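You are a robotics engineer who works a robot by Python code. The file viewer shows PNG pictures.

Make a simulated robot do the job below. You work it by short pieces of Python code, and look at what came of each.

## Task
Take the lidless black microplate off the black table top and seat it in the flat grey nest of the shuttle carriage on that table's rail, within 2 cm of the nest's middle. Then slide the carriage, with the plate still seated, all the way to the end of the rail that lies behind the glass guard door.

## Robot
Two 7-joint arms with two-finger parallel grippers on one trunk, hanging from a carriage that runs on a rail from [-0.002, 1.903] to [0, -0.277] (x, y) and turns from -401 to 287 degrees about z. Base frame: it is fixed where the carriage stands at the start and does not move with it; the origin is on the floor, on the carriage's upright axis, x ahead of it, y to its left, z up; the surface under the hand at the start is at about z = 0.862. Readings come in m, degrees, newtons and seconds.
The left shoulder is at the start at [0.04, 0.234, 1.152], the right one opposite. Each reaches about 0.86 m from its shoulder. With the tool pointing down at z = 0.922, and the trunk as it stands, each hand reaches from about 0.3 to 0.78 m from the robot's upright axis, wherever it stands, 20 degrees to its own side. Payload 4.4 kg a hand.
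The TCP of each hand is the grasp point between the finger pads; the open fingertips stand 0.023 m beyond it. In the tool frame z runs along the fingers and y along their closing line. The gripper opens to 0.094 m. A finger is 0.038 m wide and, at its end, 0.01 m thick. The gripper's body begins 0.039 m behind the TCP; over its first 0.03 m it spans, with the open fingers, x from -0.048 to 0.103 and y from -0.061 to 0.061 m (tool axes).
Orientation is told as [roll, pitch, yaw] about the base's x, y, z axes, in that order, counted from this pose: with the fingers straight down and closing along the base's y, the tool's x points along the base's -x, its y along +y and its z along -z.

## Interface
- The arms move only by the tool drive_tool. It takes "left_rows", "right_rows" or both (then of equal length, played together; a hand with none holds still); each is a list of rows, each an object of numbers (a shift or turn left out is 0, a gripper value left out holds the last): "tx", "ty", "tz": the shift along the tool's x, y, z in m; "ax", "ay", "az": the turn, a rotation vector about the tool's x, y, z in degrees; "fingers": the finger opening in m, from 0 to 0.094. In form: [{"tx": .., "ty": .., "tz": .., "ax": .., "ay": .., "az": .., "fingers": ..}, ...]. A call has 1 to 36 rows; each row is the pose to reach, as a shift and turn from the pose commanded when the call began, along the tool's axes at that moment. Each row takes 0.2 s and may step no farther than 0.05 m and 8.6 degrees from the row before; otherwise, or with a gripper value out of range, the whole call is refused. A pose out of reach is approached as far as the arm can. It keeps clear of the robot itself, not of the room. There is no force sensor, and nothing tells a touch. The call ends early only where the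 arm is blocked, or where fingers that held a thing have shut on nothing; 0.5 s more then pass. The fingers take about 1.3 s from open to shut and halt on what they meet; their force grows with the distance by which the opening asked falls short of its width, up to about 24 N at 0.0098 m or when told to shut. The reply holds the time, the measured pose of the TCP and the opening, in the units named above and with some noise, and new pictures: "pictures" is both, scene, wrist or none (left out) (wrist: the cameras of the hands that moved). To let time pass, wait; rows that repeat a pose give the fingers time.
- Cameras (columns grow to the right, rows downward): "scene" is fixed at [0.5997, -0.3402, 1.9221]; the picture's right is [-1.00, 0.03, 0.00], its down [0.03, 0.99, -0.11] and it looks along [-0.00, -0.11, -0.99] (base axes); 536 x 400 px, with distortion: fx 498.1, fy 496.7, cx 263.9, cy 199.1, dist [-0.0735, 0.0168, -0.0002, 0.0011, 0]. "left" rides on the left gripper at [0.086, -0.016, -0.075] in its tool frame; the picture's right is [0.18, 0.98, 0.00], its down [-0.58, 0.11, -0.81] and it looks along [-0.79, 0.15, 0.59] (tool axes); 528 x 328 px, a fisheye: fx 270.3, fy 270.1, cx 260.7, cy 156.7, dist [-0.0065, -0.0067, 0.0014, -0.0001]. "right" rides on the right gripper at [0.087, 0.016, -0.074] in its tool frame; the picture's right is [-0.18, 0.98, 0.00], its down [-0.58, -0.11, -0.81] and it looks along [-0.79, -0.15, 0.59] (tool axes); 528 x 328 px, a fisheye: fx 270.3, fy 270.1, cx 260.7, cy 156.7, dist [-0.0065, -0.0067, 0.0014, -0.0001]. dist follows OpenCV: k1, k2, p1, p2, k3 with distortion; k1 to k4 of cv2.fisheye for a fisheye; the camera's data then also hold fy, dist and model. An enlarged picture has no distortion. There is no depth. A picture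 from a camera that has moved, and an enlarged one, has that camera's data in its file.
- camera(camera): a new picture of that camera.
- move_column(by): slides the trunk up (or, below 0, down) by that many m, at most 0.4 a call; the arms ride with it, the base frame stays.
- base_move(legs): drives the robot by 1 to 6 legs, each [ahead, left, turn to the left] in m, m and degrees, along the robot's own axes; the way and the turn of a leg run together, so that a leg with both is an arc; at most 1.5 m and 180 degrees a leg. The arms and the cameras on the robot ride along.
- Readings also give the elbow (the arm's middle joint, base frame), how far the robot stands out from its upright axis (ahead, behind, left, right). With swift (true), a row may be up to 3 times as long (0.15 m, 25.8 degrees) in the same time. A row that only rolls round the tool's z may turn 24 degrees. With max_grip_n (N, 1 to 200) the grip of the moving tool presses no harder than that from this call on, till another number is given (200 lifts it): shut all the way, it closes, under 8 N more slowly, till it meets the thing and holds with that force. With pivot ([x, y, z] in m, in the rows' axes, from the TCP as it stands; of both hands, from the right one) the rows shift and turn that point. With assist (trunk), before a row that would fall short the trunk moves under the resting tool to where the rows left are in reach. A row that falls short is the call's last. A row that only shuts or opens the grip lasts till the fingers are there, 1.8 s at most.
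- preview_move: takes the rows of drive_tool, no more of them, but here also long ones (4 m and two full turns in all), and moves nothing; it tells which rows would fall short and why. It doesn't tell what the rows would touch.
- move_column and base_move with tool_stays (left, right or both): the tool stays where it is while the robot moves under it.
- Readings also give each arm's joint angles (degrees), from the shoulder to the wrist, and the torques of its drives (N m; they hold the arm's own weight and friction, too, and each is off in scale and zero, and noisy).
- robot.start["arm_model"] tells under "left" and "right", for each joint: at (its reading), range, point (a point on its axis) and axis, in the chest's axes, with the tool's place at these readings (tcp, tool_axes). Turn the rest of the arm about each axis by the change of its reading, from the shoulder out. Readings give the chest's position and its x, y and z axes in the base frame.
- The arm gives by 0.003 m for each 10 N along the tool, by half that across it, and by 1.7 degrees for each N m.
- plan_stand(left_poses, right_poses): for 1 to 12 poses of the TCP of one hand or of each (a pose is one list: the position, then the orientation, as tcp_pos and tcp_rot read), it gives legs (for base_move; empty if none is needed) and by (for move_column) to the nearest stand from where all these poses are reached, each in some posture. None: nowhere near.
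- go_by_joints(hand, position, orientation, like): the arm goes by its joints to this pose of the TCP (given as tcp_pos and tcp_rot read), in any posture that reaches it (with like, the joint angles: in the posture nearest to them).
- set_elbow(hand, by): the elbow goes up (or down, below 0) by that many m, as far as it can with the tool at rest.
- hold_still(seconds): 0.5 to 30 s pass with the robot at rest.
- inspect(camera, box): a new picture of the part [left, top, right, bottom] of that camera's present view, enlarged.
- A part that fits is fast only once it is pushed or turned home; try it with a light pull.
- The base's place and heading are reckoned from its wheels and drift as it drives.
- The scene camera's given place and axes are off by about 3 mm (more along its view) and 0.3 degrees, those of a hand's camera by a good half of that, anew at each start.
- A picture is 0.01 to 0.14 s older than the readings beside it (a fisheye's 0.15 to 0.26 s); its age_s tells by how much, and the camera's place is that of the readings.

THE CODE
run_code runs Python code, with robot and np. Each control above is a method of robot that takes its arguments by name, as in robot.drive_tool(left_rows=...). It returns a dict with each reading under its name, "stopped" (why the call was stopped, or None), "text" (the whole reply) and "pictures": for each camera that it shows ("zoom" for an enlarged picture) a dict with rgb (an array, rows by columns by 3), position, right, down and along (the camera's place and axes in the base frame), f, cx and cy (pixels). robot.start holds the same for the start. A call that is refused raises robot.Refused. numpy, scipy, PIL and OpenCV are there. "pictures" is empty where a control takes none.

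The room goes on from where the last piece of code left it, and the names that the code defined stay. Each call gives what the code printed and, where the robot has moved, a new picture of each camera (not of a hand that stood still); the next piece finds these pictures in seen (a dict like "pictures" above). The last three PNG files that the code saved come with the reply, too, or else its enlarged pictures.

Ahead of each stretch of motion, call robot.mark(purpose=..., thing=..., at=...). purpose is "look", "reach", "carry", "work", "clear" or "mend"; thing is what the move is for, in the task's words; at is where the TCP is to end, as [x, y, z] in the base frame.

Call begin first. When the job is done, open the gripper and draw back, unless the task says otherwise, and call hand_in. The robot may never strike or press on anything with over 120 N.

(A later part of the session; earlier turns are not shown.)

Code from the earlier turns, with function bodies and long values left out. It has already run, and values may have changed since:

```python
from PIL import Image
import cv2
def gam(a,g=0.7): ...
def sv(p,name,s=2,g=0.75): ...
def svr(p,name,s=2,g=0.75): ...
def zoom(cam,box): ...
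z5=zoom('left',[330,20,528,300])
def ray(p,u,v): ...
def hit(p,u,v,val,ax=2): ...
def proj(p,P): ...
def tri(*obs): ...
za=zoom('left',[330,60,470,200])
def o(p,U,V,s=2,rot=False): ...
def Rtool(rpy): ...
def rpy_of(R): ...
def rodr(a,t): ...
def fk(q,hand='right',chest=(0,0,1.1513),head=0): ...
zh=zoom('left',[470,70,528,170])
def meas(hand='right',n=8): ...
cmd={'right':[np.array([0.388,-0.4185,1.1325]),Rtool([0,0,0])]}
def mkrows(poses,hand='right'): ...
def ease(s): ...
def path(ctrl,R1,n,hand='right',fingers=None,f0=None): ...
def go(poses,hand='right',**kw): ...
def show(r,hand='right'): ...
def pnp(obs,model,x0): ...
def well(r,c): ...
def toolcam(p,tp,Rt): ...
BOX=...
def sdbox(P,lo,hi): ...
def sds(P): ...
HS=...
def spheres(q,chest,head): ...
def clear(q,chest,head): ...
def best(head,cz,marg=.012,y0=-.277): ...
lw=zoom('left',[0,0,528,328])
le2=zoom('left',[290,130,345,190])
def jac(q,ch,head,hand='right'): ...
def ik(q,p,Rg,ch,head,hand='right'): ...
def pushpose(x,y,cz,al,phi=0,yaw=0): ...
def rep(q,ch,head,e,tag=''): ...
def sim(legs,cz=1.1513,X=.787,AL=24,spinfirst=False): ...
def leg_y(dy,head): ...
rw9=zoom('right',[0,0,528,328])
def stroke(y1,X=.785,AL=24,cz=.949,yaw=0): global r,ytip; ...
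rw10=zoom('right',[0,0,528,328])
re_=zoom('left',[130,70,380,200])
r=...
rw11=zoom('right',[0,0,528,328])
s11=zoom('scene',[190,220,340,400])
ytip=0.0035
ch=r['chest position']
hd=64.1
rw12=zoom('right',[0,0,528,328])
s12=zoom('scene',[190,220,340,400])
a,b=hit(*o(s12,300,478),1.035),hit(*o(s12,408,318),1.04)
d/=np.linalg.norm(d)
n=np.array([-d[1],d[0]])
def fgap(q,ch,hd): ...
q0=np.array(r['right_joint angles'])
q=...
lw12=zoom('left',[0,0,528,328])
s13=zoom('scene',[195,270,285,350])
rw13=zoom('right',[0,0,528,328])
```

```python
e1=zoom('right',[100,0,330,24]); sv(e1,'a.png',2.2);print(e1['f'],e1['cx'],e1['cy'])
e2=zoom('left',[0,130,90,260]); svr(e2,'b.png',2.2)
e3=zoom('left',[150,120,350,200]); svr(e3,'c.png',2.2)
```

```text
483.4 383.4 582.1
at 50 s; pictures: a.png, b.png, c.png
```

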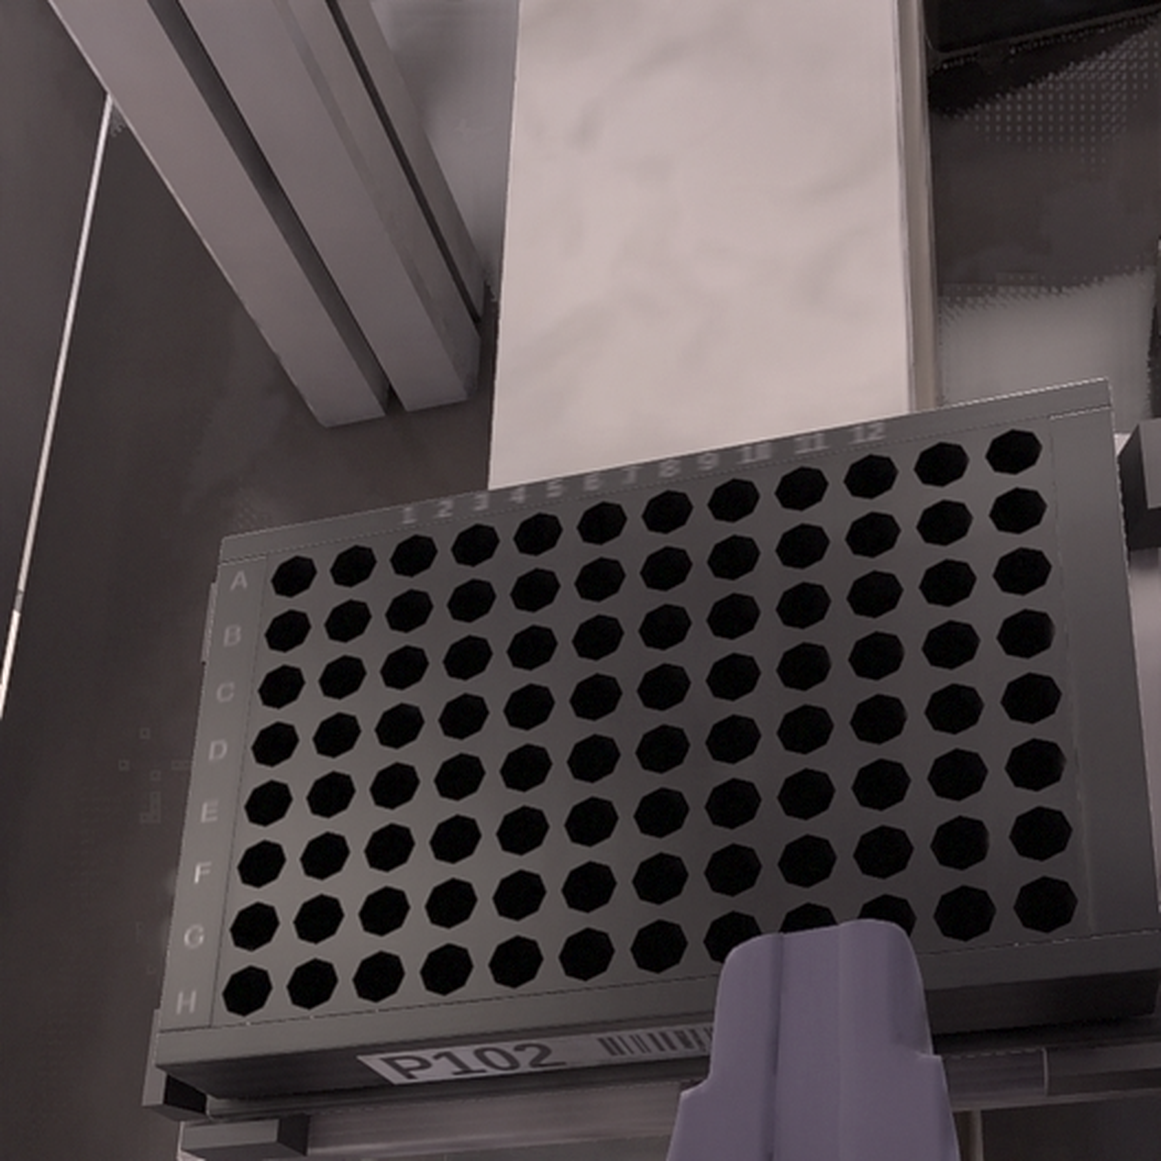

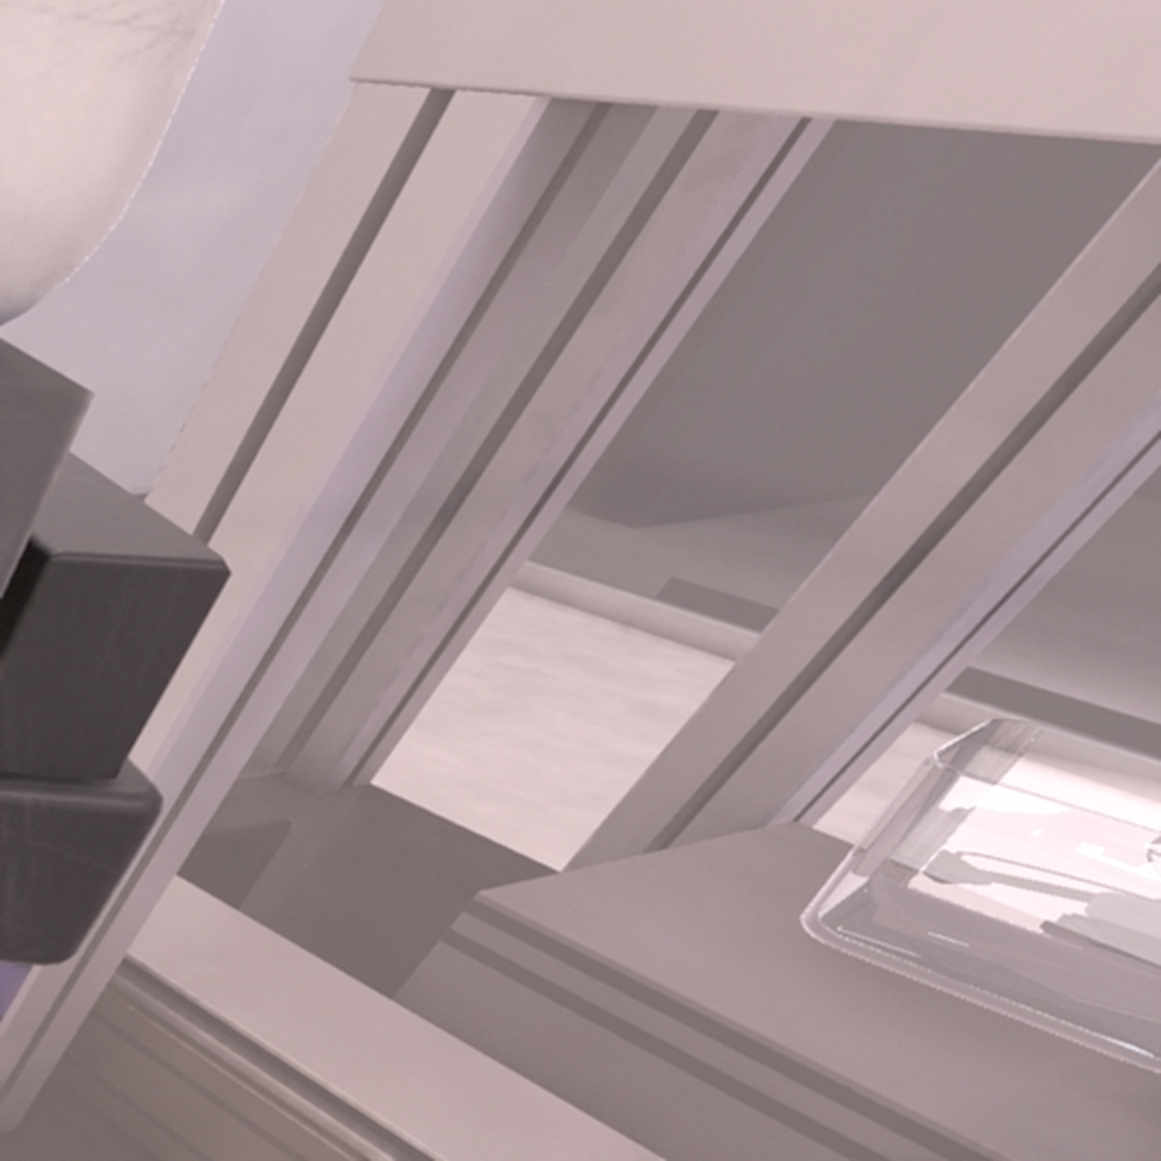

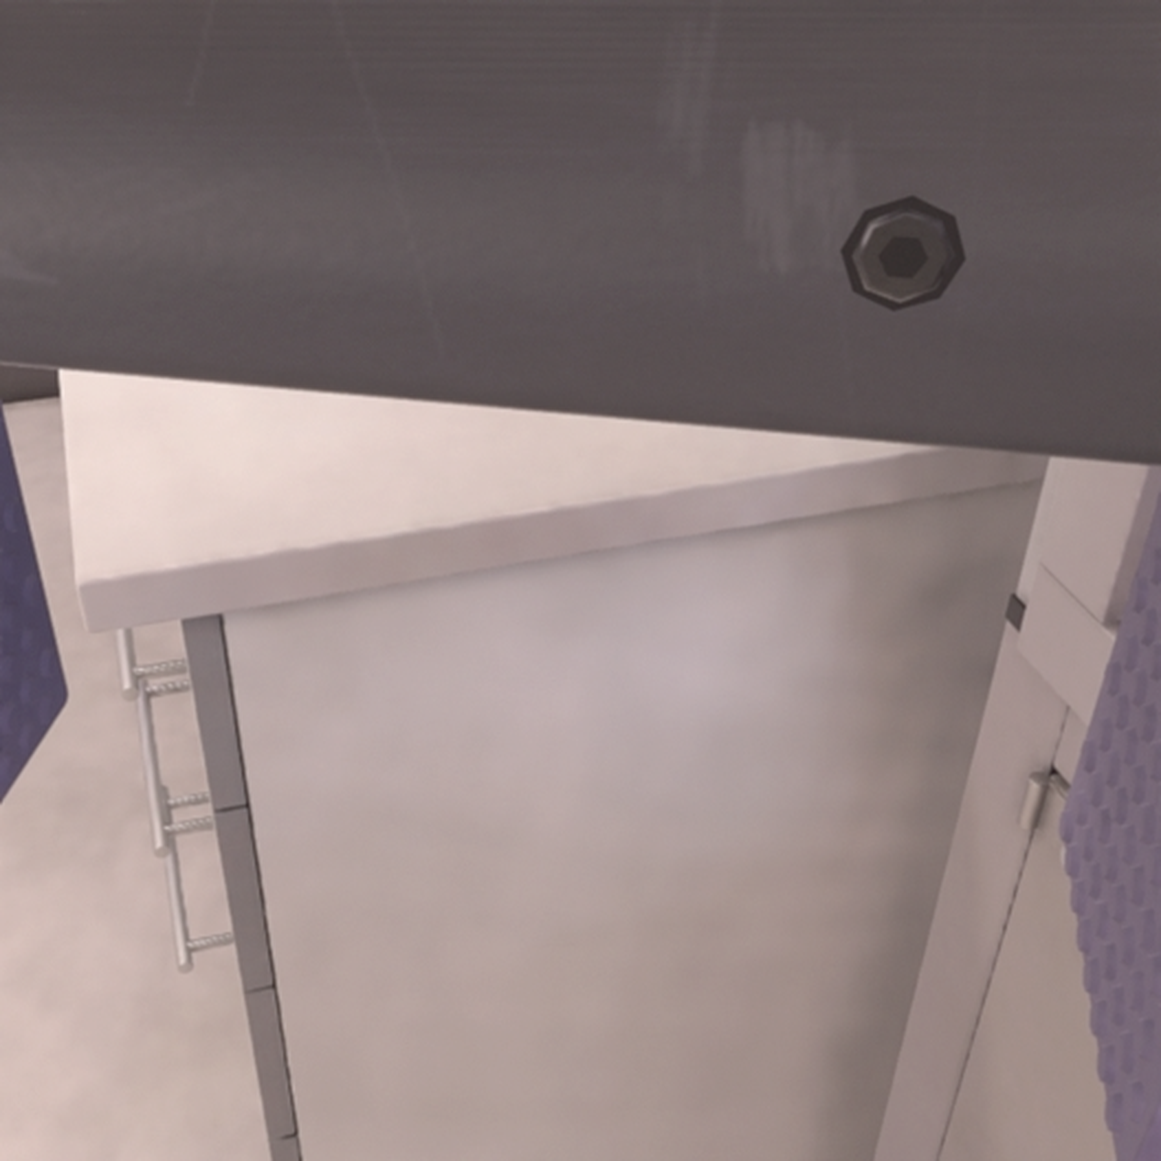

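```python
print('bench corner',tri(o(lw,97,757,2.2,True),o(e3,78,586,2.2,True)))
print('bench back corner',tri(o(za,338,292,2,True),o(rw13,589,85,2.2)),tri(o(za,338,292,2,True),o(le2,240,2,2,True)))
for z in (.88,.9,.92): print(z,'upright',hit(*o(za,255,325,2,True),z),hit(*o(za,315,295,2,True),z),hit(*o(za,195,318,2,True),z),hit(*o(rw13,560,87,2.2),z),hit(*o(rw13,590,80,2.2),z))
print('door far bottom',tri(o(e3,1018,648,2.2,True),o(zh,955,792,2,True)),tri(o(e3,1112,622,2.2,True),o(zh,990,714,2,True)))
print('table corner',hit(*o(e3,1014,595,2.2,True),.862))
print('corner post',hit(*o(re_,528,305,2,True),.598,0),hit(*o(za,160,710,2,True),.535,0),hit(*o(za,207,708,2,True),.598,0))
print('handle',hit(*o(zh,505,322,2,True),.516,0),hit(*o(zh,540,347,2,True),.516,0),hit(*o(zh,472,300,2,True),.516,0))
print('back corner post',hit(*o(e2,372,785,2.2,True),.862),hit(*o(e2,330,792,2.2,True),.862))
print('things', [hit(*o(lw,*uv,2.2,True),.9) for uv in [(340,582),(388,566),(297,545),(190,642),(252,612),(340,520),(250,562)]])
a=gam(rw13['rgb'],.75)[0:190,80:330];Image.fromarray(a).resize((1250,950),Image.LANCZOS).save('a.png')
a=gam(lw['rgb'],.75)[::-1,::-1][160:310,40:260];Image.fromarray(a).resize((1320,900),Image.LANCZOS).save('b.png')
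a=gam(z5['rgb'],.75)[::-1,::-1][160:330,0:230];Image.fromarray(a).resize((1380,1020),Image.LANCZOS).save('c.png')
```

```text
bench corner (array([0.1362, 0.5893, 0.8955]), [0.0007, 0.0007])
bench back corner (array([0.7959, 0.5915, 0.9011]), [0.0017, 0.0017]) (array([0.7578, 0.5382, 0.931 ]), [0.0002, 0.0002])
0.88 upright [0.7857 0.6404 0.88  ] [0.8139 0.6331 0.88  ] [0.7852 0.6751 0.88  ] [0.7597 0.6882 0.88  ] [0.797  0.6807 0.88  ]
0.9 upright [0.7637 0.6061 0.9   ] [0.7905 0.5992 0.9   ] [0.7633 0.6391 0.9   ] [0.7645 0.6163 0.9   ] [0.7978 0.6096 0.9   ]
0.92 upright [0.7418 0.5719 0.92  ] [0.7671 0.5653 0.92  ] [0.7414 0.603  0.92  ] [0.7693 0.5443 0.92  ] [0.7985 0.5384 0.92  ]
door far bottom (array([0.514 , 0.4581, 0.8808]), [0.0003, 0.0003]) (array([0.5137, 0.4098, 0.93  ]), [0.0003, 0.0003])
table corner [0.55   0.5146 0.862 ]
corner post [0.598  0.4076 0.9617] [0.535  0.37   0.9584] [0.598  0.4866 0.8537]
handle [0.516  0.4426 1.0528] [0.516  0.4399 1.0463] [0.516  0.4456 1.0584]
back corner post [1.1208 0.4745 0.862 ] [1.0886 0.4752 0.862 ]
things [array([0.4559, 0.7417, 0.9   ]), array([0.5494, 0.7183, 0.9   ]), array([0.467 , 1.0363, 0.9   ]), array([0.2358, 0.7605, 0.9   ]), array([0.3176, 0.7736, 0.9   ]), array([0.6063, 1.1277, 0.9   ]), array([0.3698, 1.0257, 0.9   ])]
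at 50 s; pictures: a.png, b.png, c.png
```

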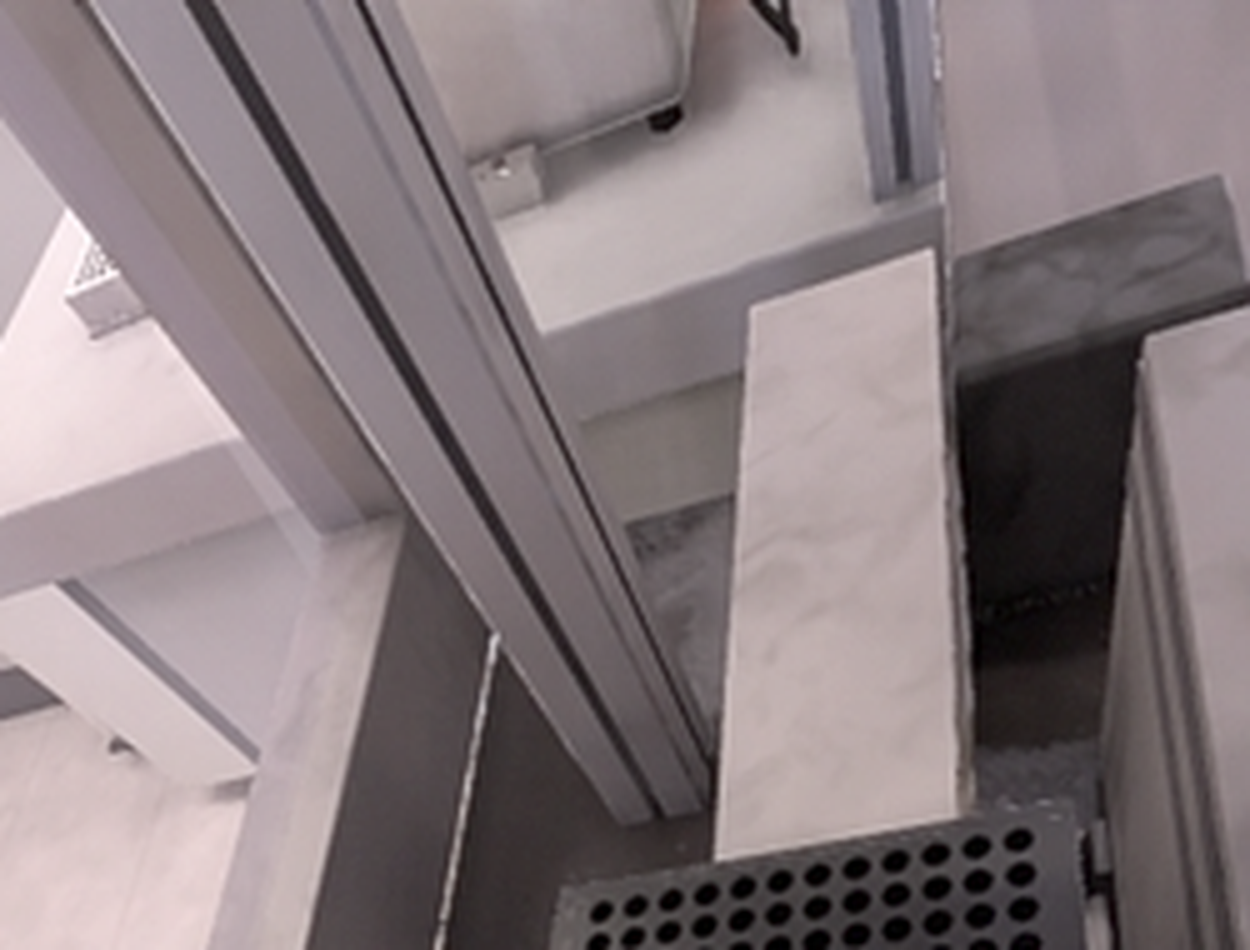

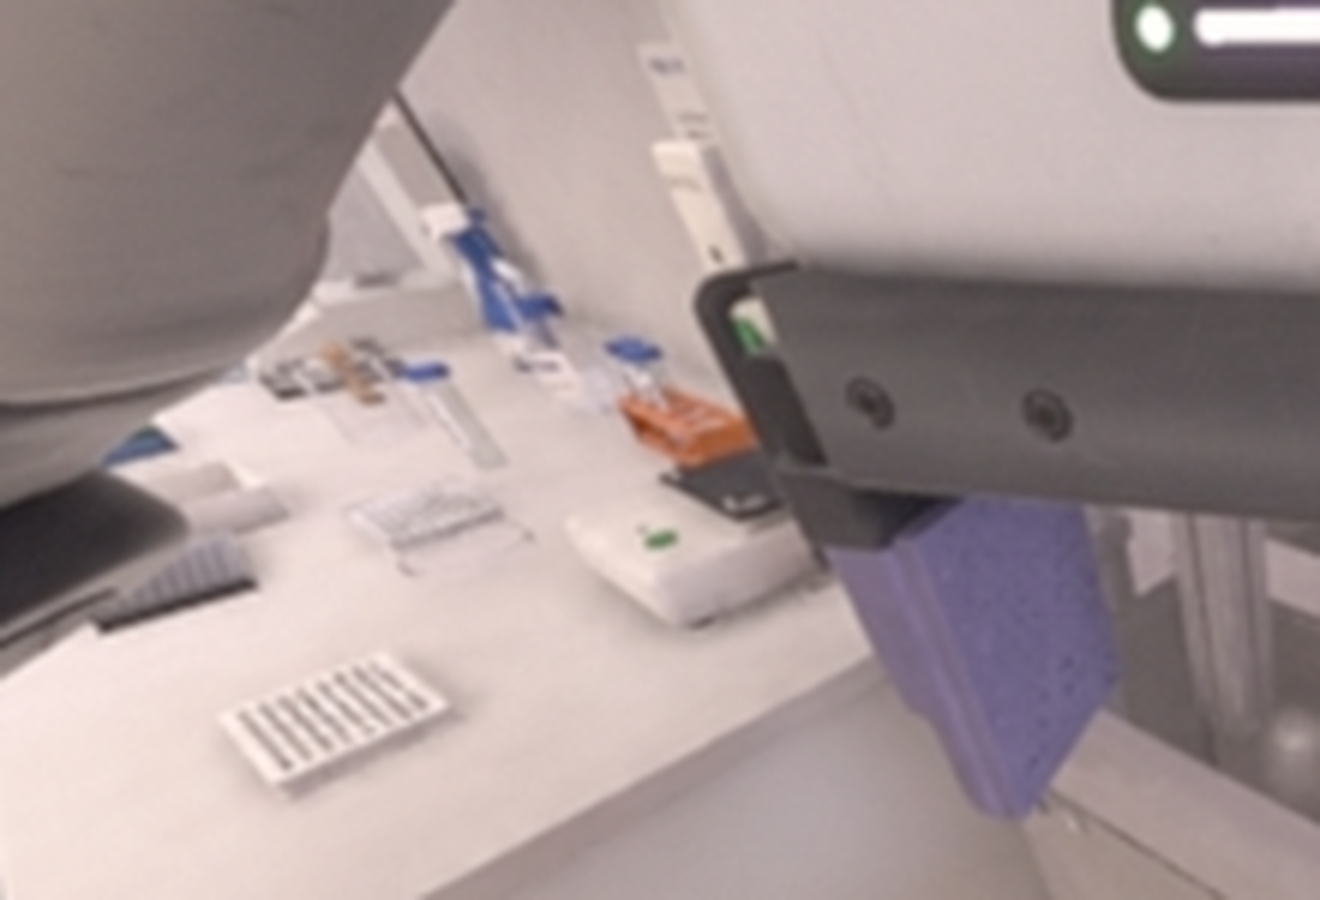

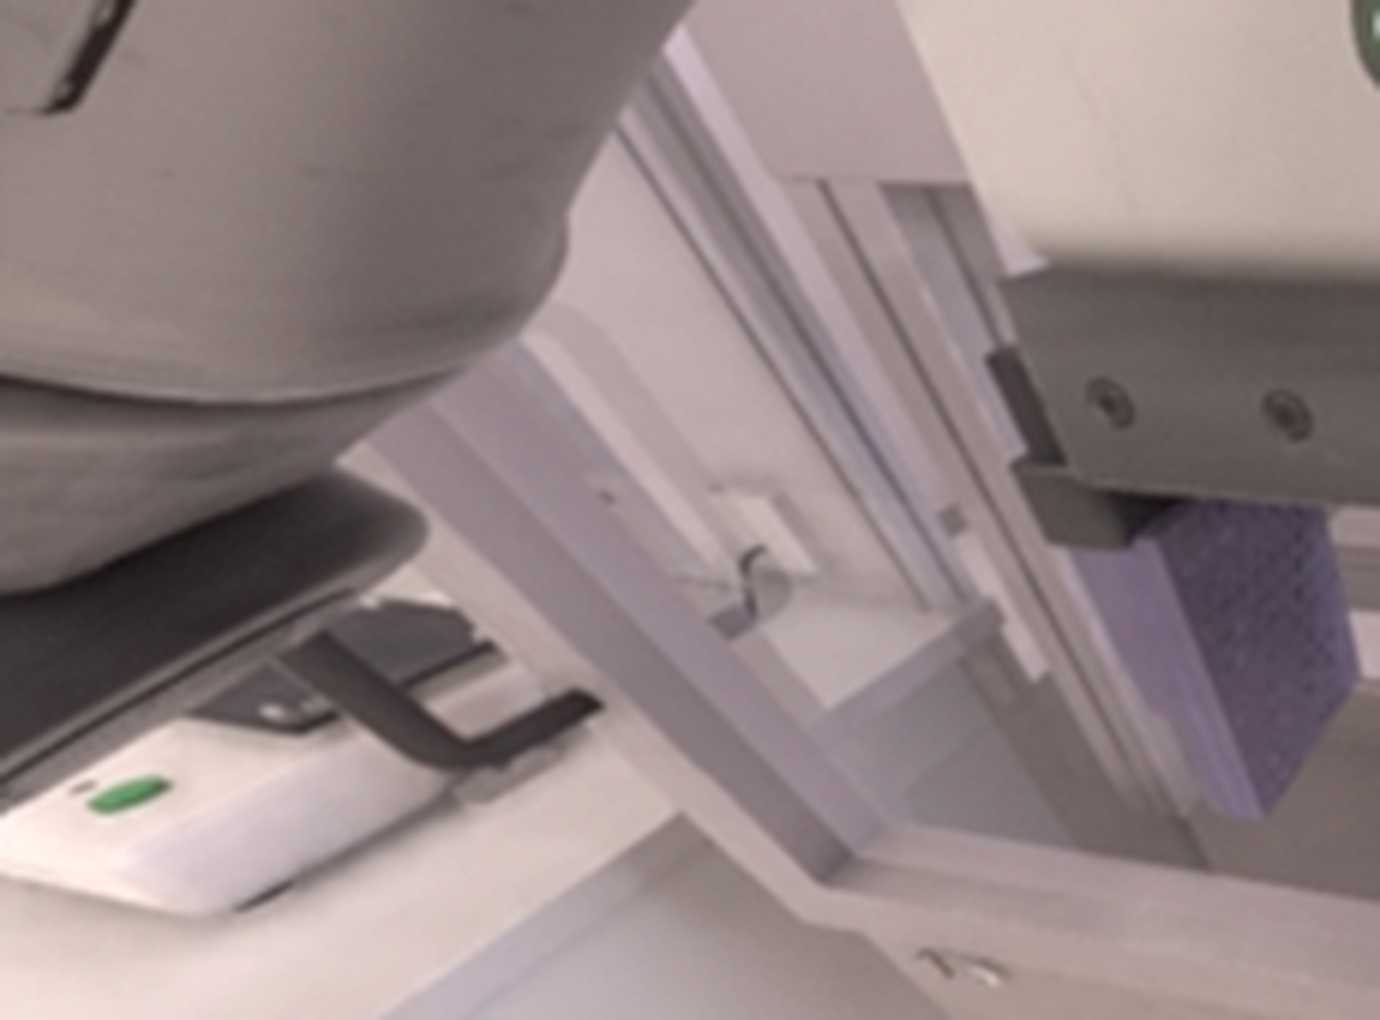

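```python
def ortho(pics,z,xr,yr,res):
    X,Y=np.meshgrid(np.arange(xr[0],xr[1],res),np.arange(yr[1],yr[0],-res));outs=[]
    for p in pics:
        P=np.stack([X,Y,np.full_like(X,z)],-1)-p['position'];d=P@p['along']
        u=p['cx']+p['f']*(P@p['right'])/d;v=p['cy']+p['f']*(P@p['down'])/d;u[d<=0]=-9
        a=cv2.remap(p['rgb'],u.astype('f4'),v.astype('f4'),cv2.INTER_LINEAR)
        a[(np.abs((X+.25)%.5-.25)<res/2)|(np.abs((Y+.25)%.5-.25)<res/2)]=(255,0,0);a[(np.abs(X)<res)|(np.abs(Y)<res)]=(0,0,255);outs.append(a)
    return np.hstack(outs)
Image.fromarray(ortho([lw12,rw9,rw13],0,(-1.5,.8),(-1.2,2),.005)).save('a.png')
print('tissue',tri(o(rw11,970,390,2.2),o(rw13,1053,574,2.2)),tri(o(rw11,886,337,2.2),o(rw13,948,490,2.2)),hit(*o(rw13,910,350,2.2),.97),'box',hit(*o(rw13,872,160,2.2),.96),hit(*o(rw13,955,272,2.2),.96))
print('back post',hit(*o(e2,565,868,2.2,True),.352,1),hit(*o(e2,780,822,2.2,True),.307,1),'side plate',hit(*o(e2,352,80,2.2,True),.635,0))
def oc(U,V): return o(z5,U/6*2.2,(V/6+160)*2.2,2.2,True)
print('tower foot',hit(*o(rw13,(665/5+80)*2.2,125/5*2.2,2.2),.9),'tower top',hit(*oc(590,315),.73,1),hit(*oc(790,600),.73,1))
print('handle top',hit(*o(lw,(700/6+40)*2.2,(280/6+160)*2.2,2.2,True),.44,1))
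print('carriage rear',hit(*o(rw13,413,551,2.2),.94),hit(*o(rw13,677,532,2.2),.94),'farpost foot',hit(*o(e1,325,428,2.2),.862),hit(*o(e1,468,401,2.2),.862))
```

```text
tissue (array([0.9425, 0.0361, 0.9559]), [0.0002, 0.0002]) (array([0.9231, 0.0691, 0.9559]), [0.0, 0.0]) [0.9113 0.1186 0.97  ] box [0.9349 0.2442 0.96  ] [0.947  0.1645 0.96  ]
back post [1.0442 0.352  0.8984] [1.051  0.307  0.9522] side plate [0.635  0.3516 1.2356]
tower foot [0.6433 0.7616 0.9   ] tower top [0.7515 0.73   1.1382] [0.7427 0.73   0.9115]
handle top [0.4783 0.44   1.1956]
carriage rear [0.6887 0.0689 0.94  ] [0.8303 0.0676 0.94  ] farpost foot [0.6327 0.3097 0.862 ] [0.6744 0.3092 0.862 ]
at 50 s; pictures: a.png
```

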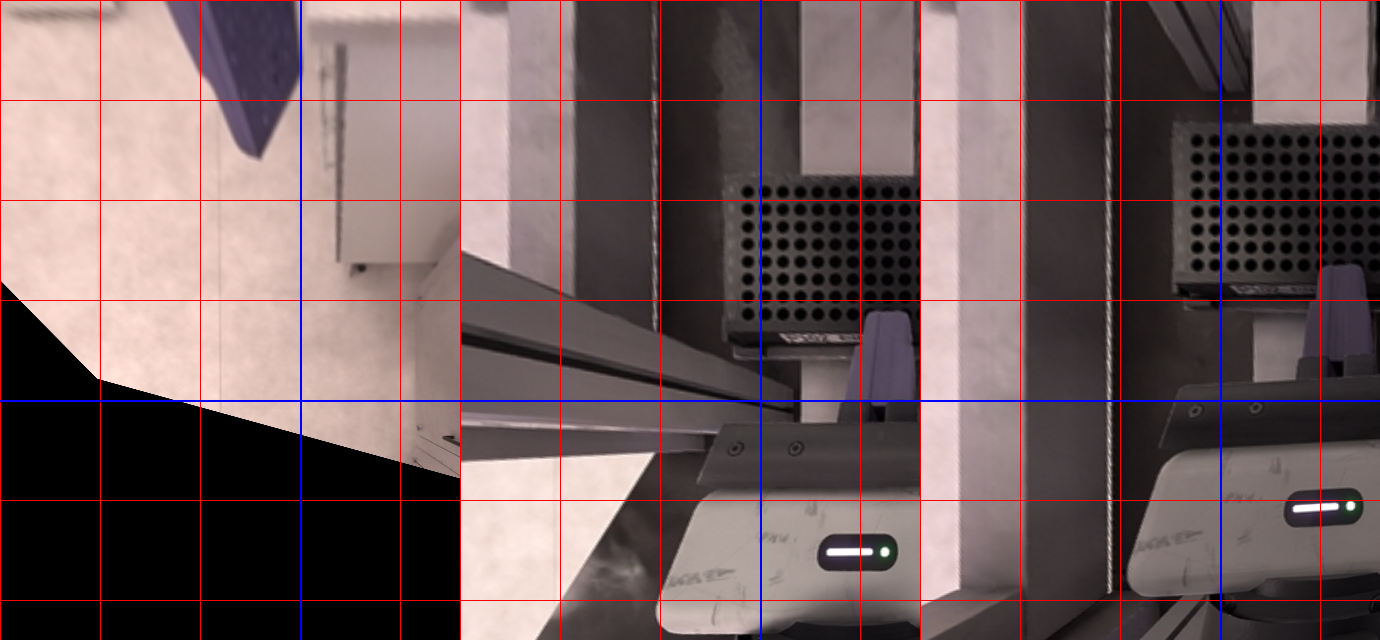

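```python
BOX.update({'door':([.513,-.175,.85],[.551,.46,2]),'handle':([.452,.432,1.04],[.515,.453,1.21]),'side':([.635,-.196,1.225],[1.1,.353,1.4]),
'upright':([.76,.6,.8],[.80,2,2]),'reader':([.56,.73,.8],[.70,1.0,1.2]),'bench':([.135,.59,.8],[.8,2,.96]),'stuff':([.91,.03,.9],[1.05,.3,1.02]),'rail':([.715,-1.25,.8],[.805,.47,.929])})
def spheres(q,chest,head,hand='right'):
    t,R,P=fk(q,hand,chest,head);S=[];H=HS.copy()
    if hand=='left':H[:,1]*=-1
    for s,rr in((.3,.048),(.45,.042),(.6,.042),(.72,.042),(.85,.042),(1,.058)):S.append([*(P[1]+s*(P[3]-P[1])),rr])
    for s,rr in((.2,.046),(.33,.044),(.45,.036),(.53,.033),(.6,.031),(.68,.03),(.76,.03),(.85,.03)):S.append([*(P[3]+s*(P[5]-P[3])),rr])
    return np.vstack([S,np.c_[H[:,:3]@R.T+t,H[:,3]]]),t,R,P
def clr(q,ch,head,hand):
    S=spheres(q,ch,head,hand)[0];return {k:float((v-S[:,3]).min()) for k,v in sds(S[:,:3]).items() if k not in('rail','table')}
def rep(q,ch,head,e,tag='',hand='right'):
    c=clr(q,ch,head,hand);ks=sorted(c,key=c.get)[:3];P=fk(q,hand,ch,head)[2]
    print(tag,np.round(q).astype(int),'e%.3f'%e,'elb',P[3].round(3),'wr',P[5].round(3),[(k,round(c[k],3)) for k in ks])
for hd in(-45,-52,-60):
  for y0 in(.40,.44,.48):
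    for X in(.78,.82):
        ch=(0,y0,1.151);p,R,_=pushpose(X,.122,.972,20,90,180)
        q,e=ik([55,60,-50,55,125,-45,115],p,R,ch,hd,'left');rep(q,ch,hd,e,'%d %.2f %.2f'%(hd,y0,X),'left')
```

```text
-45 0.40 0.78 [ 62  45 -52  57 122 -45 116] e0.000 elb [0.551 0.529 1.033] wr [0.78  0.296 1.035] [('farpost', 0.002), ('door', 0.005), ('handle', 0.026)]
-45 0.40 0.82 [ 67  38 -51  39 124 -54 106] e0.000 elb [0.551 0.481 1.048] wr [0.82  0.296 1.035] [('door', -0.037), ('handle', -0.012), ('farpost', 0.0)]
-45 0.44 0.78 [ 65  39 -53  50 121 -45 115] e0.000 elb [0.548 0.527 1.037] wr [0.78  0.296 1.035] [('farpost', 0.001), ('door', 0.002), ('handle', 0.023)]
-45 0.44 0.82 [ 72  30 -51  26 124 -56 102] e0.000 elb [0.542 0.465 1.064] wr [0.82  0.296 1.035] [('door', -0.053), ('handle', -0.028), ('farpost', -0.008)]
-45 0.48 0.78 [ 68  32 -54  41 120 -46 112] e0.000 elb [0.541 0.518 1.045] wr [0.78  0.296 1.035] [('door', -0.006), ('farpost', -0.003), ('handle', 0.012)]
-45 0.48 0.82 [ 76  22 -50  12 123 -58  96] e0.012 elb [0.524 0.45  1.087] wr [0.81  0.299 1.036] [('door', -0.068), ('handle', -0.049), ('farpost', -0.015)]
-52 0.40 0.78 [ 55  57 -50  66 126 -41 117] e0.000 elb [0.567 0.543 1.038] wr [0.78  0.296 1.035] [('farpost', 0.008), ('door', 0.021), ('block', 0.03)]
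-52 0.40 0.82 [ 60  51 -48  51 127 -49 110] e0.000 elb [0.569 0.505 1.041] wr [0.82  0.296 1.035] [('door', -0.01), ('handle', 0.011), ('farpost', 0.014)]
-52 0.44 0.78 [ 59  51 -51  61 123 -41 118] e0.000 elb [0.567 0.544 1.037] wr [0.78  0.296 1.035] [('farpost', 0.009), ('door', 0.022), ('block', 0.03)]
-52 0.44 0.82 [ 64  45 -49  44 125 -50 109] e0.000 elb [0.566 0.502 1.045] wr [0.82  0.296 1.035] [('door', -0.014), ('farpost', 0.012), ('handle', 0.013)]
-52 0.48 0.78 [ 63  45 -52  53 121 -42 117] e0.000 elb [0.564 0.541 1.038] wr [0.78  0.296 1.035] [('farpost', 0.007), ('door', 0.019), ('block', 0.03)]
-52 0.48 0.82 [ 68  38 -50  33 124 -51 106] e0.000 elb [0.558 0.49  1.055] wr [0.82  0.296 1.035] [('door', -0.027), ('handle', -0.001), ('farpost', 0.006)]
-60 0.40 0.78 [ 43  70 -44  74 135 -36 114] e0.000 elb [0.58  0.554 1.059] wr [0.78  0.296 1.035] [('farpost', 0.014), ('block', 0.03), ('handle', 0.032)]
-60 0.40 0.82 [ 48  65 -43  61 134 -45 110] e0.000 elb [0.583 0.521 1.051] wr [0.82  0.296 1.035] [('door', 0.011), ('handle', 0.012), ('block', 0.015)]
-60 0.44 0.78 [ 49  65 -47  69 129 -36 118] e0.000 elb [0.583 0.557 1.05 ] wr [0.78  0.296 1.035] [('farpost', 0.015), ('block', 0.03), ('bench', 0.038)]
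-60 0.44 0.82 [ 54  60 -46  55 130 -45 111] e0.000 elb [0.584 0.522 1.046] wr [0.82  0.296 1.035] [('door', 0.012), ('block', 0.015), ('farpost', 0.024)]
-60 0.48 0.78 [ 54  59 -49  64 125 -37 119] e0.000 elb [0.583 0.557 1.044] wr [0.78  0.296 1.035] [('farpost', 0.015), ('block', 0.03), ('bench', 0.032)]
-60 0.48 0.82 [ 59  54 -47  49 127 -46 111] e0.000 elb [0.581 0.519 1.046] wr [0.82  0.296 1.035] [('door', 0.008), ('block', 0.015), ('farpost', 0.022)]
at 50 s; pictures: none, as the robot has not moved
```

```python
def wd_path():
    K=[(.786,.070,.949,23,3),(.786,.060,.950,23,2),(.785,.036,.953,24,1),(.783,.002,.958,27,0),(.781,-.036,.964,32,0),(.779,-.076,.970,38,0),(.778,-.116,.975,45,0),(.778,-.156,.98,52,0),(.778,-.196,.984,59,0),(.778,-.236,.988,66,0),(.776,-.275,.992,73,0),(.770,-.312,.996,80,0),(.758,-.345,1.0,86,0),(.740,-.372,1.0,89,0),(.716,-.392,1.0,90,0),(.690,-.404,1.0,90,0),(.668,-.41,1.0,90,0),(.655,-.412,1.0,90,0),(.65,-.412,1.0,90,0)]
    return [pushpose(x,y,z,al,90,yw) for x,y,z,al,yw in K[1:]]
ps=wd_path()
q=np.array(r['right_joint angles']);ch=r['chest position'];hd=64.1
for p,R,_ in ps: q,e=ik(q,p,R,ch,hd);rep(q,ch,hd,e)
print(robot.preview_move(right_rows=mkrows(ps))['text'])
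for y,h in [(y,64) for y in np.linspace(-.27,-.03,5)[1:]]+[(-.03,h) for h in np.linspace(64,25,6)[1:]]:
    ch=(0,y,1.151);q,e=ik(q,p,R,ch,h);rep(q,ch,h,e,'bs')
```

```text
[ 44  67 -42  66 129 -40 116] e0.000 elb [ 0.589 -0.365  1.046] wr [ 0.792 -0.11   1.022] [('post1', 0.003), ('block', 0.012), ('post2', 0.038)]
 [ 40  71 -41  71 131 -38 117] e0.000 elb [ 0.589 -0.391  1.058] wr [ 0.788 -0.133  1.028] [('block', 0.017), ('post1', 0.017), ('post2', 0.035)]
 [ 37  77 -42  76 132 -36 119] e0.000 elb [ 0.588 -0.422  1.082] wr [ 0.783 -0.163  1.042] [('block', 0.025), ('post1', 0.032), ('post2', 0.038)]
 [ 35  84 -43  80 133 -38 122] e0.000 elb [ 0.585 -0.45   1.112] wr [ 0.781 -0.193  1.062] [('block', 0.036), ('post2', 0.037), ('post1', 0.045)]
 [ 33  90 -44  83 133 -40 124] e0.000 elb [ 0.579 -0.473  1.144] wr [ 0.779 -0.222  1.084] [('post2', 0.036), ('post1', 0.04), ('block', 0.048)]
 [ 32  95 -45  85 131 -44 127] e0.000 elb [ 0.571 -0.491  1.173] wr [ 0.778 -0.247  1.106] [('post2', 0.037), ('post1', 0.039), ('block', 0.067)]
 [ 31 100 -46  86 130 -48 128] e0.000 elb [ 0.562 -0.504  1.2  ] wr [ 0.778 -0.27   1.126] [('post2', 0.037), ('post1', 0.039), ('side', 0.072)]
 [ 29 105 -47  87 129 -52 129] e0.000 elb [ 0.553 -0.514  1.224] wr [ 0.778 -0.291  1.143] [('post2', 0.047), ('post1', 0.048), ('side', 0.074)]
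 [ 28 108 -48  87 127 -56 128] e0.000 elb [ 0.543 -0.521  1.246] wr [ 0.778 -0.311  1.157] [('post2', 0.058), ('post1', 0.068), ('side', 0.082)]
 [ 26 112 -50  88 126 -59 128] e0.000 elb [ 0.533 -0.525  1.267] wr [ 0.776 -0.329  1.169] [('post2', 0.064), ('post1', 0.09), ('side', 0.092)]
 [ 25 116 -52  90 124 -61 128] e0.000 elb [ 0.523 -0.527  1.289] wr [ 0.77  -0.344  1.178] [('post2', 0.078), ('post1', 0.094), ('over', 0.102)]
 [ 24 120 -54  92 123 -62 128] e0.000 elb [ 0.51 -0.53  1.31] wr [ 0.758 -0.358  1.185] [('post1', 0.095), ('over', 0.096), ('post2', 0.1)]
 [ 25 124 -59  97 122 -61 128] e0.000 elb [ 0.494 -0.537  1.327] wr [ 0.74  -0.375  1.185] [('post1', 0.097), ('over', 0.099), ('post2', 0.127)]
 [ 27 128 -63 102 122 -58 128] e0.000 elb [ 0.475 -0.547  1.342] wr [ 0.716 -0.392  1.185] [('post1', 0.099), ('over', 0.107), ('box', 0.138)]
 [ 29 131 -66 107 122 -56 129] e0.000 elb [ 0.456 -0.557  1.355] wr [ 0.69  -0.404  1.185] [('post1', 0.103), ('over', 0.115), ('box', 0.121)]
 [ 30 134 -68 112 121 -54 130] e0.000 elb [ 0.441 -0.562  1.365] wr [ 0.668 -0.41   1.185] [('post1', 0.106), ('box', 0.108), ('doorpost', 0.12)]
 [ 30 136 -69 114 121 -53 130] e0.000 elb [ 0.433 -0.565  1.37 ] wr [ 0.655 -0.412  1.185] [('box', 0.102), ('post1', 0.108), ('doorpost', 0.114)]
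 [ 30 136 -70 115 120 -52 131] e0.000 elb [ 0.43  -0.565  1.372] wr [ 0.65  -0.412  1.185] [('box', 0.1), ('post1', 0.108), ('doorpost', 0.112)]
every row is in reach
bs [ 36 139 -78 112 121 -53 121] e0.000 elb [ 0.405 -0.528  1.368] wr [ 0.65  -0.412  1.185] [('post1', 0.108), ('doorpost', 0.112), ('box', 0.12)]
bs [ 41 141 -85 108 122 -55 112] e0.000 elb [ 0.384 -0.489  1.359] wr [ 0.65  -0.412  1.185] [('post1', 0.108), ('doorpost', 0.112), ('over', 0.125)]
bs [ 46 143 -91 101 123 -57 102] e0.000 elb [ 0.367 -0.447  1.346] wr [ 0.65  -0.412  1.185] [('post1', 0.108), ('doorpost', 0.112), ('over', 0.125)]
bs [ 50 143 -96  93 124 -61  93] e0.000 elb [ 0.356 -0.402  1.329] wr [ 0.65  -0.412  1.185] [('post1', 0.108), ('doorpost', 0.112), ('over', 0.125)]
bs [ 44 136 -86  95 123 -61  98] e0.000 elb [ 0.357 -0.427  1.329] wr [ 0.65  -0.412  1.185] [('post1', 0.108), ('doorpost', 0.112), ('over', 0.125)]
bs [ 38 128 -73  96 120 -63 103] e0.000 elb [ 0.355 -0.454  1.321] wr [ 0.65  -0.412  1.185] [('post1', 0.108), ('doorpost', 0.112), ('over', 0.125)]
bs [ 30 120 -57  95 115 -67 109] e0.000 elb [ 0.352 -0.483  1.299] wr [ 0.65  -0.412  1.185] [('post1', 0.108), ('doorpost', 0.112), ('over', 0.125)]
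bs [ 21 108 -35  92 107 -76 114] e0.000 elb [ 0.347 -0.515  1.253] wr [ 0.65  -0.412  1.185] [('box', 0.105), ('post1', 0.108), ('doorpost', 0.112)]
bs [-22 104  12  88 104 -80 116] e0.000 elb [ 0.347 -0.525  1.232] wr [ 0.65  -0.412  1.185] [('box', 0.095), ('post1', 0.108), ('doorpost', 0.112)]
at 50 s; pictures: scene
```

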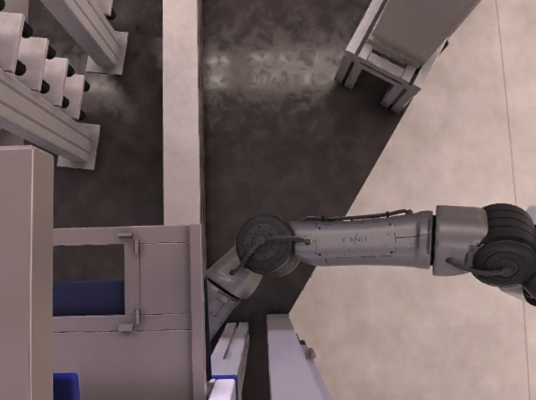

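```python
print('handle outer',hit(*o(zh,60,400,2,True),.447,1),hit(*o(zh,100,290,2,True),.44,1))
BOX['handle']=([.465,.432,1.04],[.515,.453,1.21])
def wd_path(xe=.54,ye=-.40):
    K=[(.786,.060,.950,23,2),(.785,.036,.953,24,1),(.783,.002,.958,27,0),(.781,-.036,.964,32,0),(.779,-.076,.970,38,0),(.778,-.116,.975,45,0),(.778,-.156,.98,52,0),(.778,-.196,.984,59,0),(.778,-.236,.988,66,0),(.776,-.275,.992,73,0),(.768,-.312,.997,80,0),(.750,-.345,1.003,86,4),(.722,-.370,1.01,89,11),(.686,-.386,1.018,90,19),(.648,-.394,1.026,90,27),(.612,-.398,1.033,90,35),(.58,ye,1.039,90,43),(.555,ye,1.043,90,51),(xe,ye,1.045,90,57)]
    return [pushpose(x,y,z,al,90,yw) for x,y,z,al,yw in K]
ps=wd_path()
q=np.array(r['right_joint angles']);ch=r['chest position'];hd=64.1;ql=np.array(r['left_joint angles'])
for i,(p,R,_) in enumerate(ps):
    q,e=ik(q,p,R,ch,hd)
    if i>10:rep(q,ch,hd,e)
print(R[:,0],robot.preview_move(right_rows=mkrows(ps))['text'])
for y,h in [(-.18,64)]+[(-.18,h) for h in (57,50,43,36)]+[(y,36) for y in np.linspace(-.1,.48,7)]:
    ch=(0,y,1.151);rep(q,ch,h,0,'R %.2f %d'%(y,h));rep(ql,ch,h,0,'  L','left')
```

```text
handle outer [0.4702 0.447  1.0743] [0.4821 0.44   1.0907]
 [ 25 121 -55  94 122 -62 125] e0.000 elb [ 0.505 -0.534  1.313] wr [ 0.751 -0.358  1.188] [('post1', 0.084), ('over', 0.096), ('post2', 0.111)]
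 [ 28 126 -59 101 121 -62 120] e0.000 elb [ 0.482 -0.547  1.333] wr [ 0.723 -0.373  1.195] [('post1', 0.075), ('over', 0.097), ('doorpost', 0.122)]
 [ 31 131 -63 108 119 -60 114] e0.000 elb [ 0.454 -0.563  1.35 ] wr [ 0.686 -0.386  1.203] [('post1', 0.082), ('doorpost', 0.094), ('over', 0.103)]
 [ 35 136 -65 116 118 -60 108] e0.000 elb [ 0.425 -0.579  1.362] wr [ 0.648 -0.394  1.211] [('doorpost', 0.08), ('box', 0.085), ('post1', 0.093)]
 [ 38 140 -66 123 117 -60 103] e0.000 elb [ 0.398 -0.593  1.37 ] wr [ 0.612 -0.398  1.218] [('box', 0.06), ('doorpost', 0.086), ('over', 0.098)]
 [ 41 143 -67 128 116 -60  97] e0.000 elb [ 0.373 -0.604  1.373] wr [ 0.58  -0.4    1.224] [('box', 0.038), ('doorpost', 0.095), ('over', 0.106)]
 [ 43 146 -67 133 115 -61  91] e0.000 elb [ 0.355 -0.614  1.373] wr [ 0.555 -0.4    1.228] [('box', 0.02), ('doorpost', 0.112), ('over', 0.117)]
 [ 46 147 -67 135 114 -63  87] e0.000 elb [ 0.344 -0.623  1.367] wr [ 0.54 -0.4   1.23] [('box', 0.007), ('over', 0.126), ('doorpost', 0.127)]
[-0.8387  0.5446  0.    ] every row is in reach
R -0.18 64 [ 46 147 -67 135 114 -63  87] e0.000 elb [ 0.343 -0.532  1.368] wr [ 0.539 -0.309  1.23 ] [('doorpost', 0.042), ('door', 0.062), ('box', 0.088)]
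  L [  97   12  -65   96  100 -115   88] e0.000 elb [-0.079  0.312  1.208] wr [0.201 0.222 1.352] [('door', 0.254), ('handle', 0.293), ('bench', 0.372)]
R -0.18 57 [ 46 147 -67 135 114 -63  87] e0.000 elb [ 0.298 -0.571  1.368] wr [ 0.52  -0.374  1.23 ] [('box', 0.04), ('doorpost', 0.107), ('door', 0.119)]
  L [  97   12  -65   96  100 -115   88] e0.000 elb [-0.018  0.318  1.208] wr [0.248 0.194 1.352] [('door', 0.208), ('handle', 0.274), ('side', 0.33)]
R -0.18 50 [ 46 147 -67 135 114 -63  87] e0.000 elb [ 0.248 -0.604  1.368] wr [ 0.492 -0.436  1.23 ] [('box', 0.022), ('doorpost', 0.163), ('over', 0.166)]
  L [  97   12  -65   96  100 -115   88] e0.000 elb [0.043 0.316 1.208] wr [0.292 0.161 1.352] [('door', 0.166), ('handle', 0.274), ('side', 0.288)]
R -0.18 43 [ 46 147 -67 135 114 -63  87] e0.000 elb [ 0.194 -0.631  1.368] wr [ 0.457 -0.494  1.23 ] [('box', 0.035), ('frame', 0.18), ('over', 0.212)]
  L [  97   12  -65   96  100 -115   88] e0.000 elb [0.103 0.308 1.208] wr [0.331 0.123 1.352] [('door', 0.129), ('side', 0.251), ('handle', 0.292)]
R -0.18 36 [ 46 147 -67 135 114 -63  87] e0.000 elb [ 0.138 -0.651  1.368] wr [ 0.416 -0.547  1.23 ] [('box', 0.036), ('frame', 0.128), ('over', 0.269)]
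  L [  97   12  -65   96  100 -115   88] e0.000 elb [0.162 0.291 1.208] wr [0.366 0.08  1.352] [('door', 0.095), ('side', 0.217), ('doorpost', 0.249)]
R -0.10 36 [ 46 147 -67 135 114 -63  87] e0.000 elb [ 0.138 -0.571  1.368] wr [ 0.416 -0.467  1.23 ] [('box', 0.103), ('frame', 0.183), ('doorpost', 0.216)]
  L [  97   12  -65   96  100 -115   88] e0.000 elb [0.162 0.371 1.208] wr [0.366 0.16  1.352] [('door', 0.095), ('side', 0.217), ('handle', 0.229)]
R -0.00 36 [ 46 147 -67 135 114 -63  87] e0.000 elb [ 0.138 -0.475  1.368] wr [ 0.416 -0.371  1.23 ] [('door', 0.147), ('doorpost', 0.15), ('box', 0.191)]
  L [  97   12  -65   96  100 -115   88] e0.000 elb [0.162 0.468 1.208] wr [0.366 0.257 1.352] [('door', 0.095), ('handle', 0.162), ('side', 0.217)]
R 0.09 36 [ 46 147 -67 135 114 -63  87] e0.000 elb [ 0.138 -0.378  1.368] wr [ 0.416 -0.274  1.23 ] [('door', 0.08), ('doorpost', 0.09), ('post1', 0.174)]
  L [  97   12  -65   96  100 -115   88] e0.000 elb [0.162 0.565 1.208] wr [0.366 0.354 1.352] [('handle', 0.092), ('door', 0.095), ('bench', 0.191)]
R 0.19 36 [ 46 147 -67 135 114 -63  87] e0.000 elb [ 0.138 -0.281  1.368] wr [ 0.416 -0.177  1.23 ] [('door', 0.04), ('doorpost', 0.077), ('post1', 0.162)]
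  L [  97   12  -65   96  100 -115   88] e0.000 elb [0.162 0.661 1.208] wr [0.366 0.45  1.352] [('handle', 0.059), ('door', 0.095), ('bench', 0.19)]
R 0.29 36 [ 46 147 -67 135 114 -63  87] e0.000 elb [ 0.138 -0.185  1.368] wr [ 0.416 -0.081  1.23 ] [('door', 0.04), ('doorpost', 0.107), ('side', 0.167)]
  L [  97   12  -65   96  100 -115   88] e0.000 elb [0.162 0.758 1.208] wr [0.366 0.547 1.352] [('handle', 0.085), ('door', 0.113), ('bench', 0.19)]
R 0.38 36 [ 46 147 -67 135 114 -63  87] e0.000 elb [ 0.138 -0.088  1.368] wr [0.416 0.016 1.23 ] [('door', 0.04), ('side', 0.167), ('doorpost', 0.171)]
  L [  97   12  -65   96  100 -115   88] e0.000 elb [0.162 0.855 1.208] wr [0.366 0.644 1.352] [('handle', 0.16), ('reader', 0.173), ('door', 0.177)]
R 0.48 36 [ 46 147 -67 135 114 -63  87] e0.000 elb [0.138 0.009 1.368] wr [0.416 0.113 1.23 ] [('door', 0.04), ('side', 0.167), ('handle', 0.227)]
  L [  97   12  -65   96  100 -115   88] e0.000 elb [0.162 0.951 1.208] wr [0.366 0.74  1.352] [('reader', 0.152), ('bench', 0.19), ('handle', 0.248)]
at 50 s; pictures: scene
```

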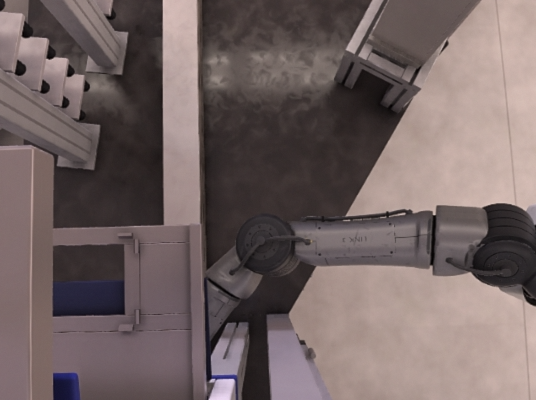

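```python
K=[(.786,.060,.950,23,2),(.785,.036,.953,24,1),(.783,.002,.958,27,0),(.781,-.036,.964,32,0),(.779,-.076,.970,38,0),(.778,-.116,.975,45,0),(.778,-.156,.98,52,0),(.778,-.196,.984,59,0),(.778,-.236,.988,66,0),(.776,-.275,.992,73,0),(.768,-.312,.997,80,0),(.750,-.345,1.003,86,4),(.722,-.366,1.01,89,11),(.688,-.374,1.018,90,19),(.654,-.374,1.026,90,27),(.626,-.370,1.033,90,35),(.608,-.364,1.038,90,43),(.60,-.36,1.04,90,50)]
ps=[pushpose(x,y,z,al,90,yw) for x,y,z,al,yw in K]
q=np.array(r['right_joint angles']);ch=r['chest position'];hd=64.1
for i,(p,R,_) in enumerate(ps):
    q,e=ik(q,p,R,ch,hd)
    if i>11:rep(q,ch,hd,e)
robot.mark(purpose='clear',thing='shuttle carriage, draw the right hand back out',at=[0.60,-0.36,1.063])
r=go(ps);rep(r['right_joint angles'],ch,hd,0)
lz14=zoom('left',[0,70,70,170]); svr(lz14,'a.png',2)
```

```text
[ 27 126 -58 101 121 -62 120] e0.000 elb [ 0.484 -0.545  1.333] wr [ 0.723 -0.369  1.195] [('post1', 0.072), ('over', 0.096), ('doorpost', 0.12)]
 [ 30 130 -61 108 119 -61 115] e0.000 elb [ 0.46  -0.558  1.348] wr [ 0.688 -0.374  1.203] [('post1', 0.07), ('doorpost', 0.087), ('over', 0.098)]
 [ 33 134 -62 115 118 -60 111] e0.000 elb [ 0.438 -0.57   1.359] wr [ 0.654 -0.374  1.211] [('doorpost', 0.063), ('post1', 0.072), ('over', 0.097)]
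 [ 35 136 -61 120 117 -61 106] e0.000 elb [ 0.422 -0.579  1.365] wr [ 0.626 -0.37   1.218] [('doorpost', 0.058), ('post1', 0.083), ('box', 0.084)]
 [ 37 137 -61 124 116 -62 101] e0.000 elb [ 0.414 -0.585  1.365] wr [ 0.608 -0.364  1.223] [('doorpost', 0.057), ('box', 0.075), ('door', 0.094)]
 [ 38 137 -60 125 116 -63  96] e0.000 elb [ 0.411 -0.589  1.363] wr [ 0.6   -0.36   1.225] [('doorpost', 0.06), ('box', 0.07), ('over', 0.096)]
stopped: None t 54.1
  right_tcp_pos [0.6012, -0.3597, 1.0625]
  right_tcp_rot [0.2, -0.5, -39.6]
  right_width 0.0001
  right_joint angles [39.8, 135.7, -59.4, 125.3, 113.5, -64.5, 97.5]
  right_joint torques [-1.18, 12.17, 6.42, -4.26, 0.01, 0.14, -0.03]
  right_elbow [0.4185, -0.5931, 1.3538]
  robot x, y, heading [-0.0025, -0.2754, 64.1]
  chest position [0.0004, -0.2715, 1.1506]
 [ 40 136 -59 125 114 -64  98] e0.000 elb [ 0.417 -0.593  1.353] wr [ 0.601 -0.355  1.225] [('doorpost', 0.056), ('box', 0.069), ('door', 0.092)]
at 54 s; pictures: scene, right, a.png
```

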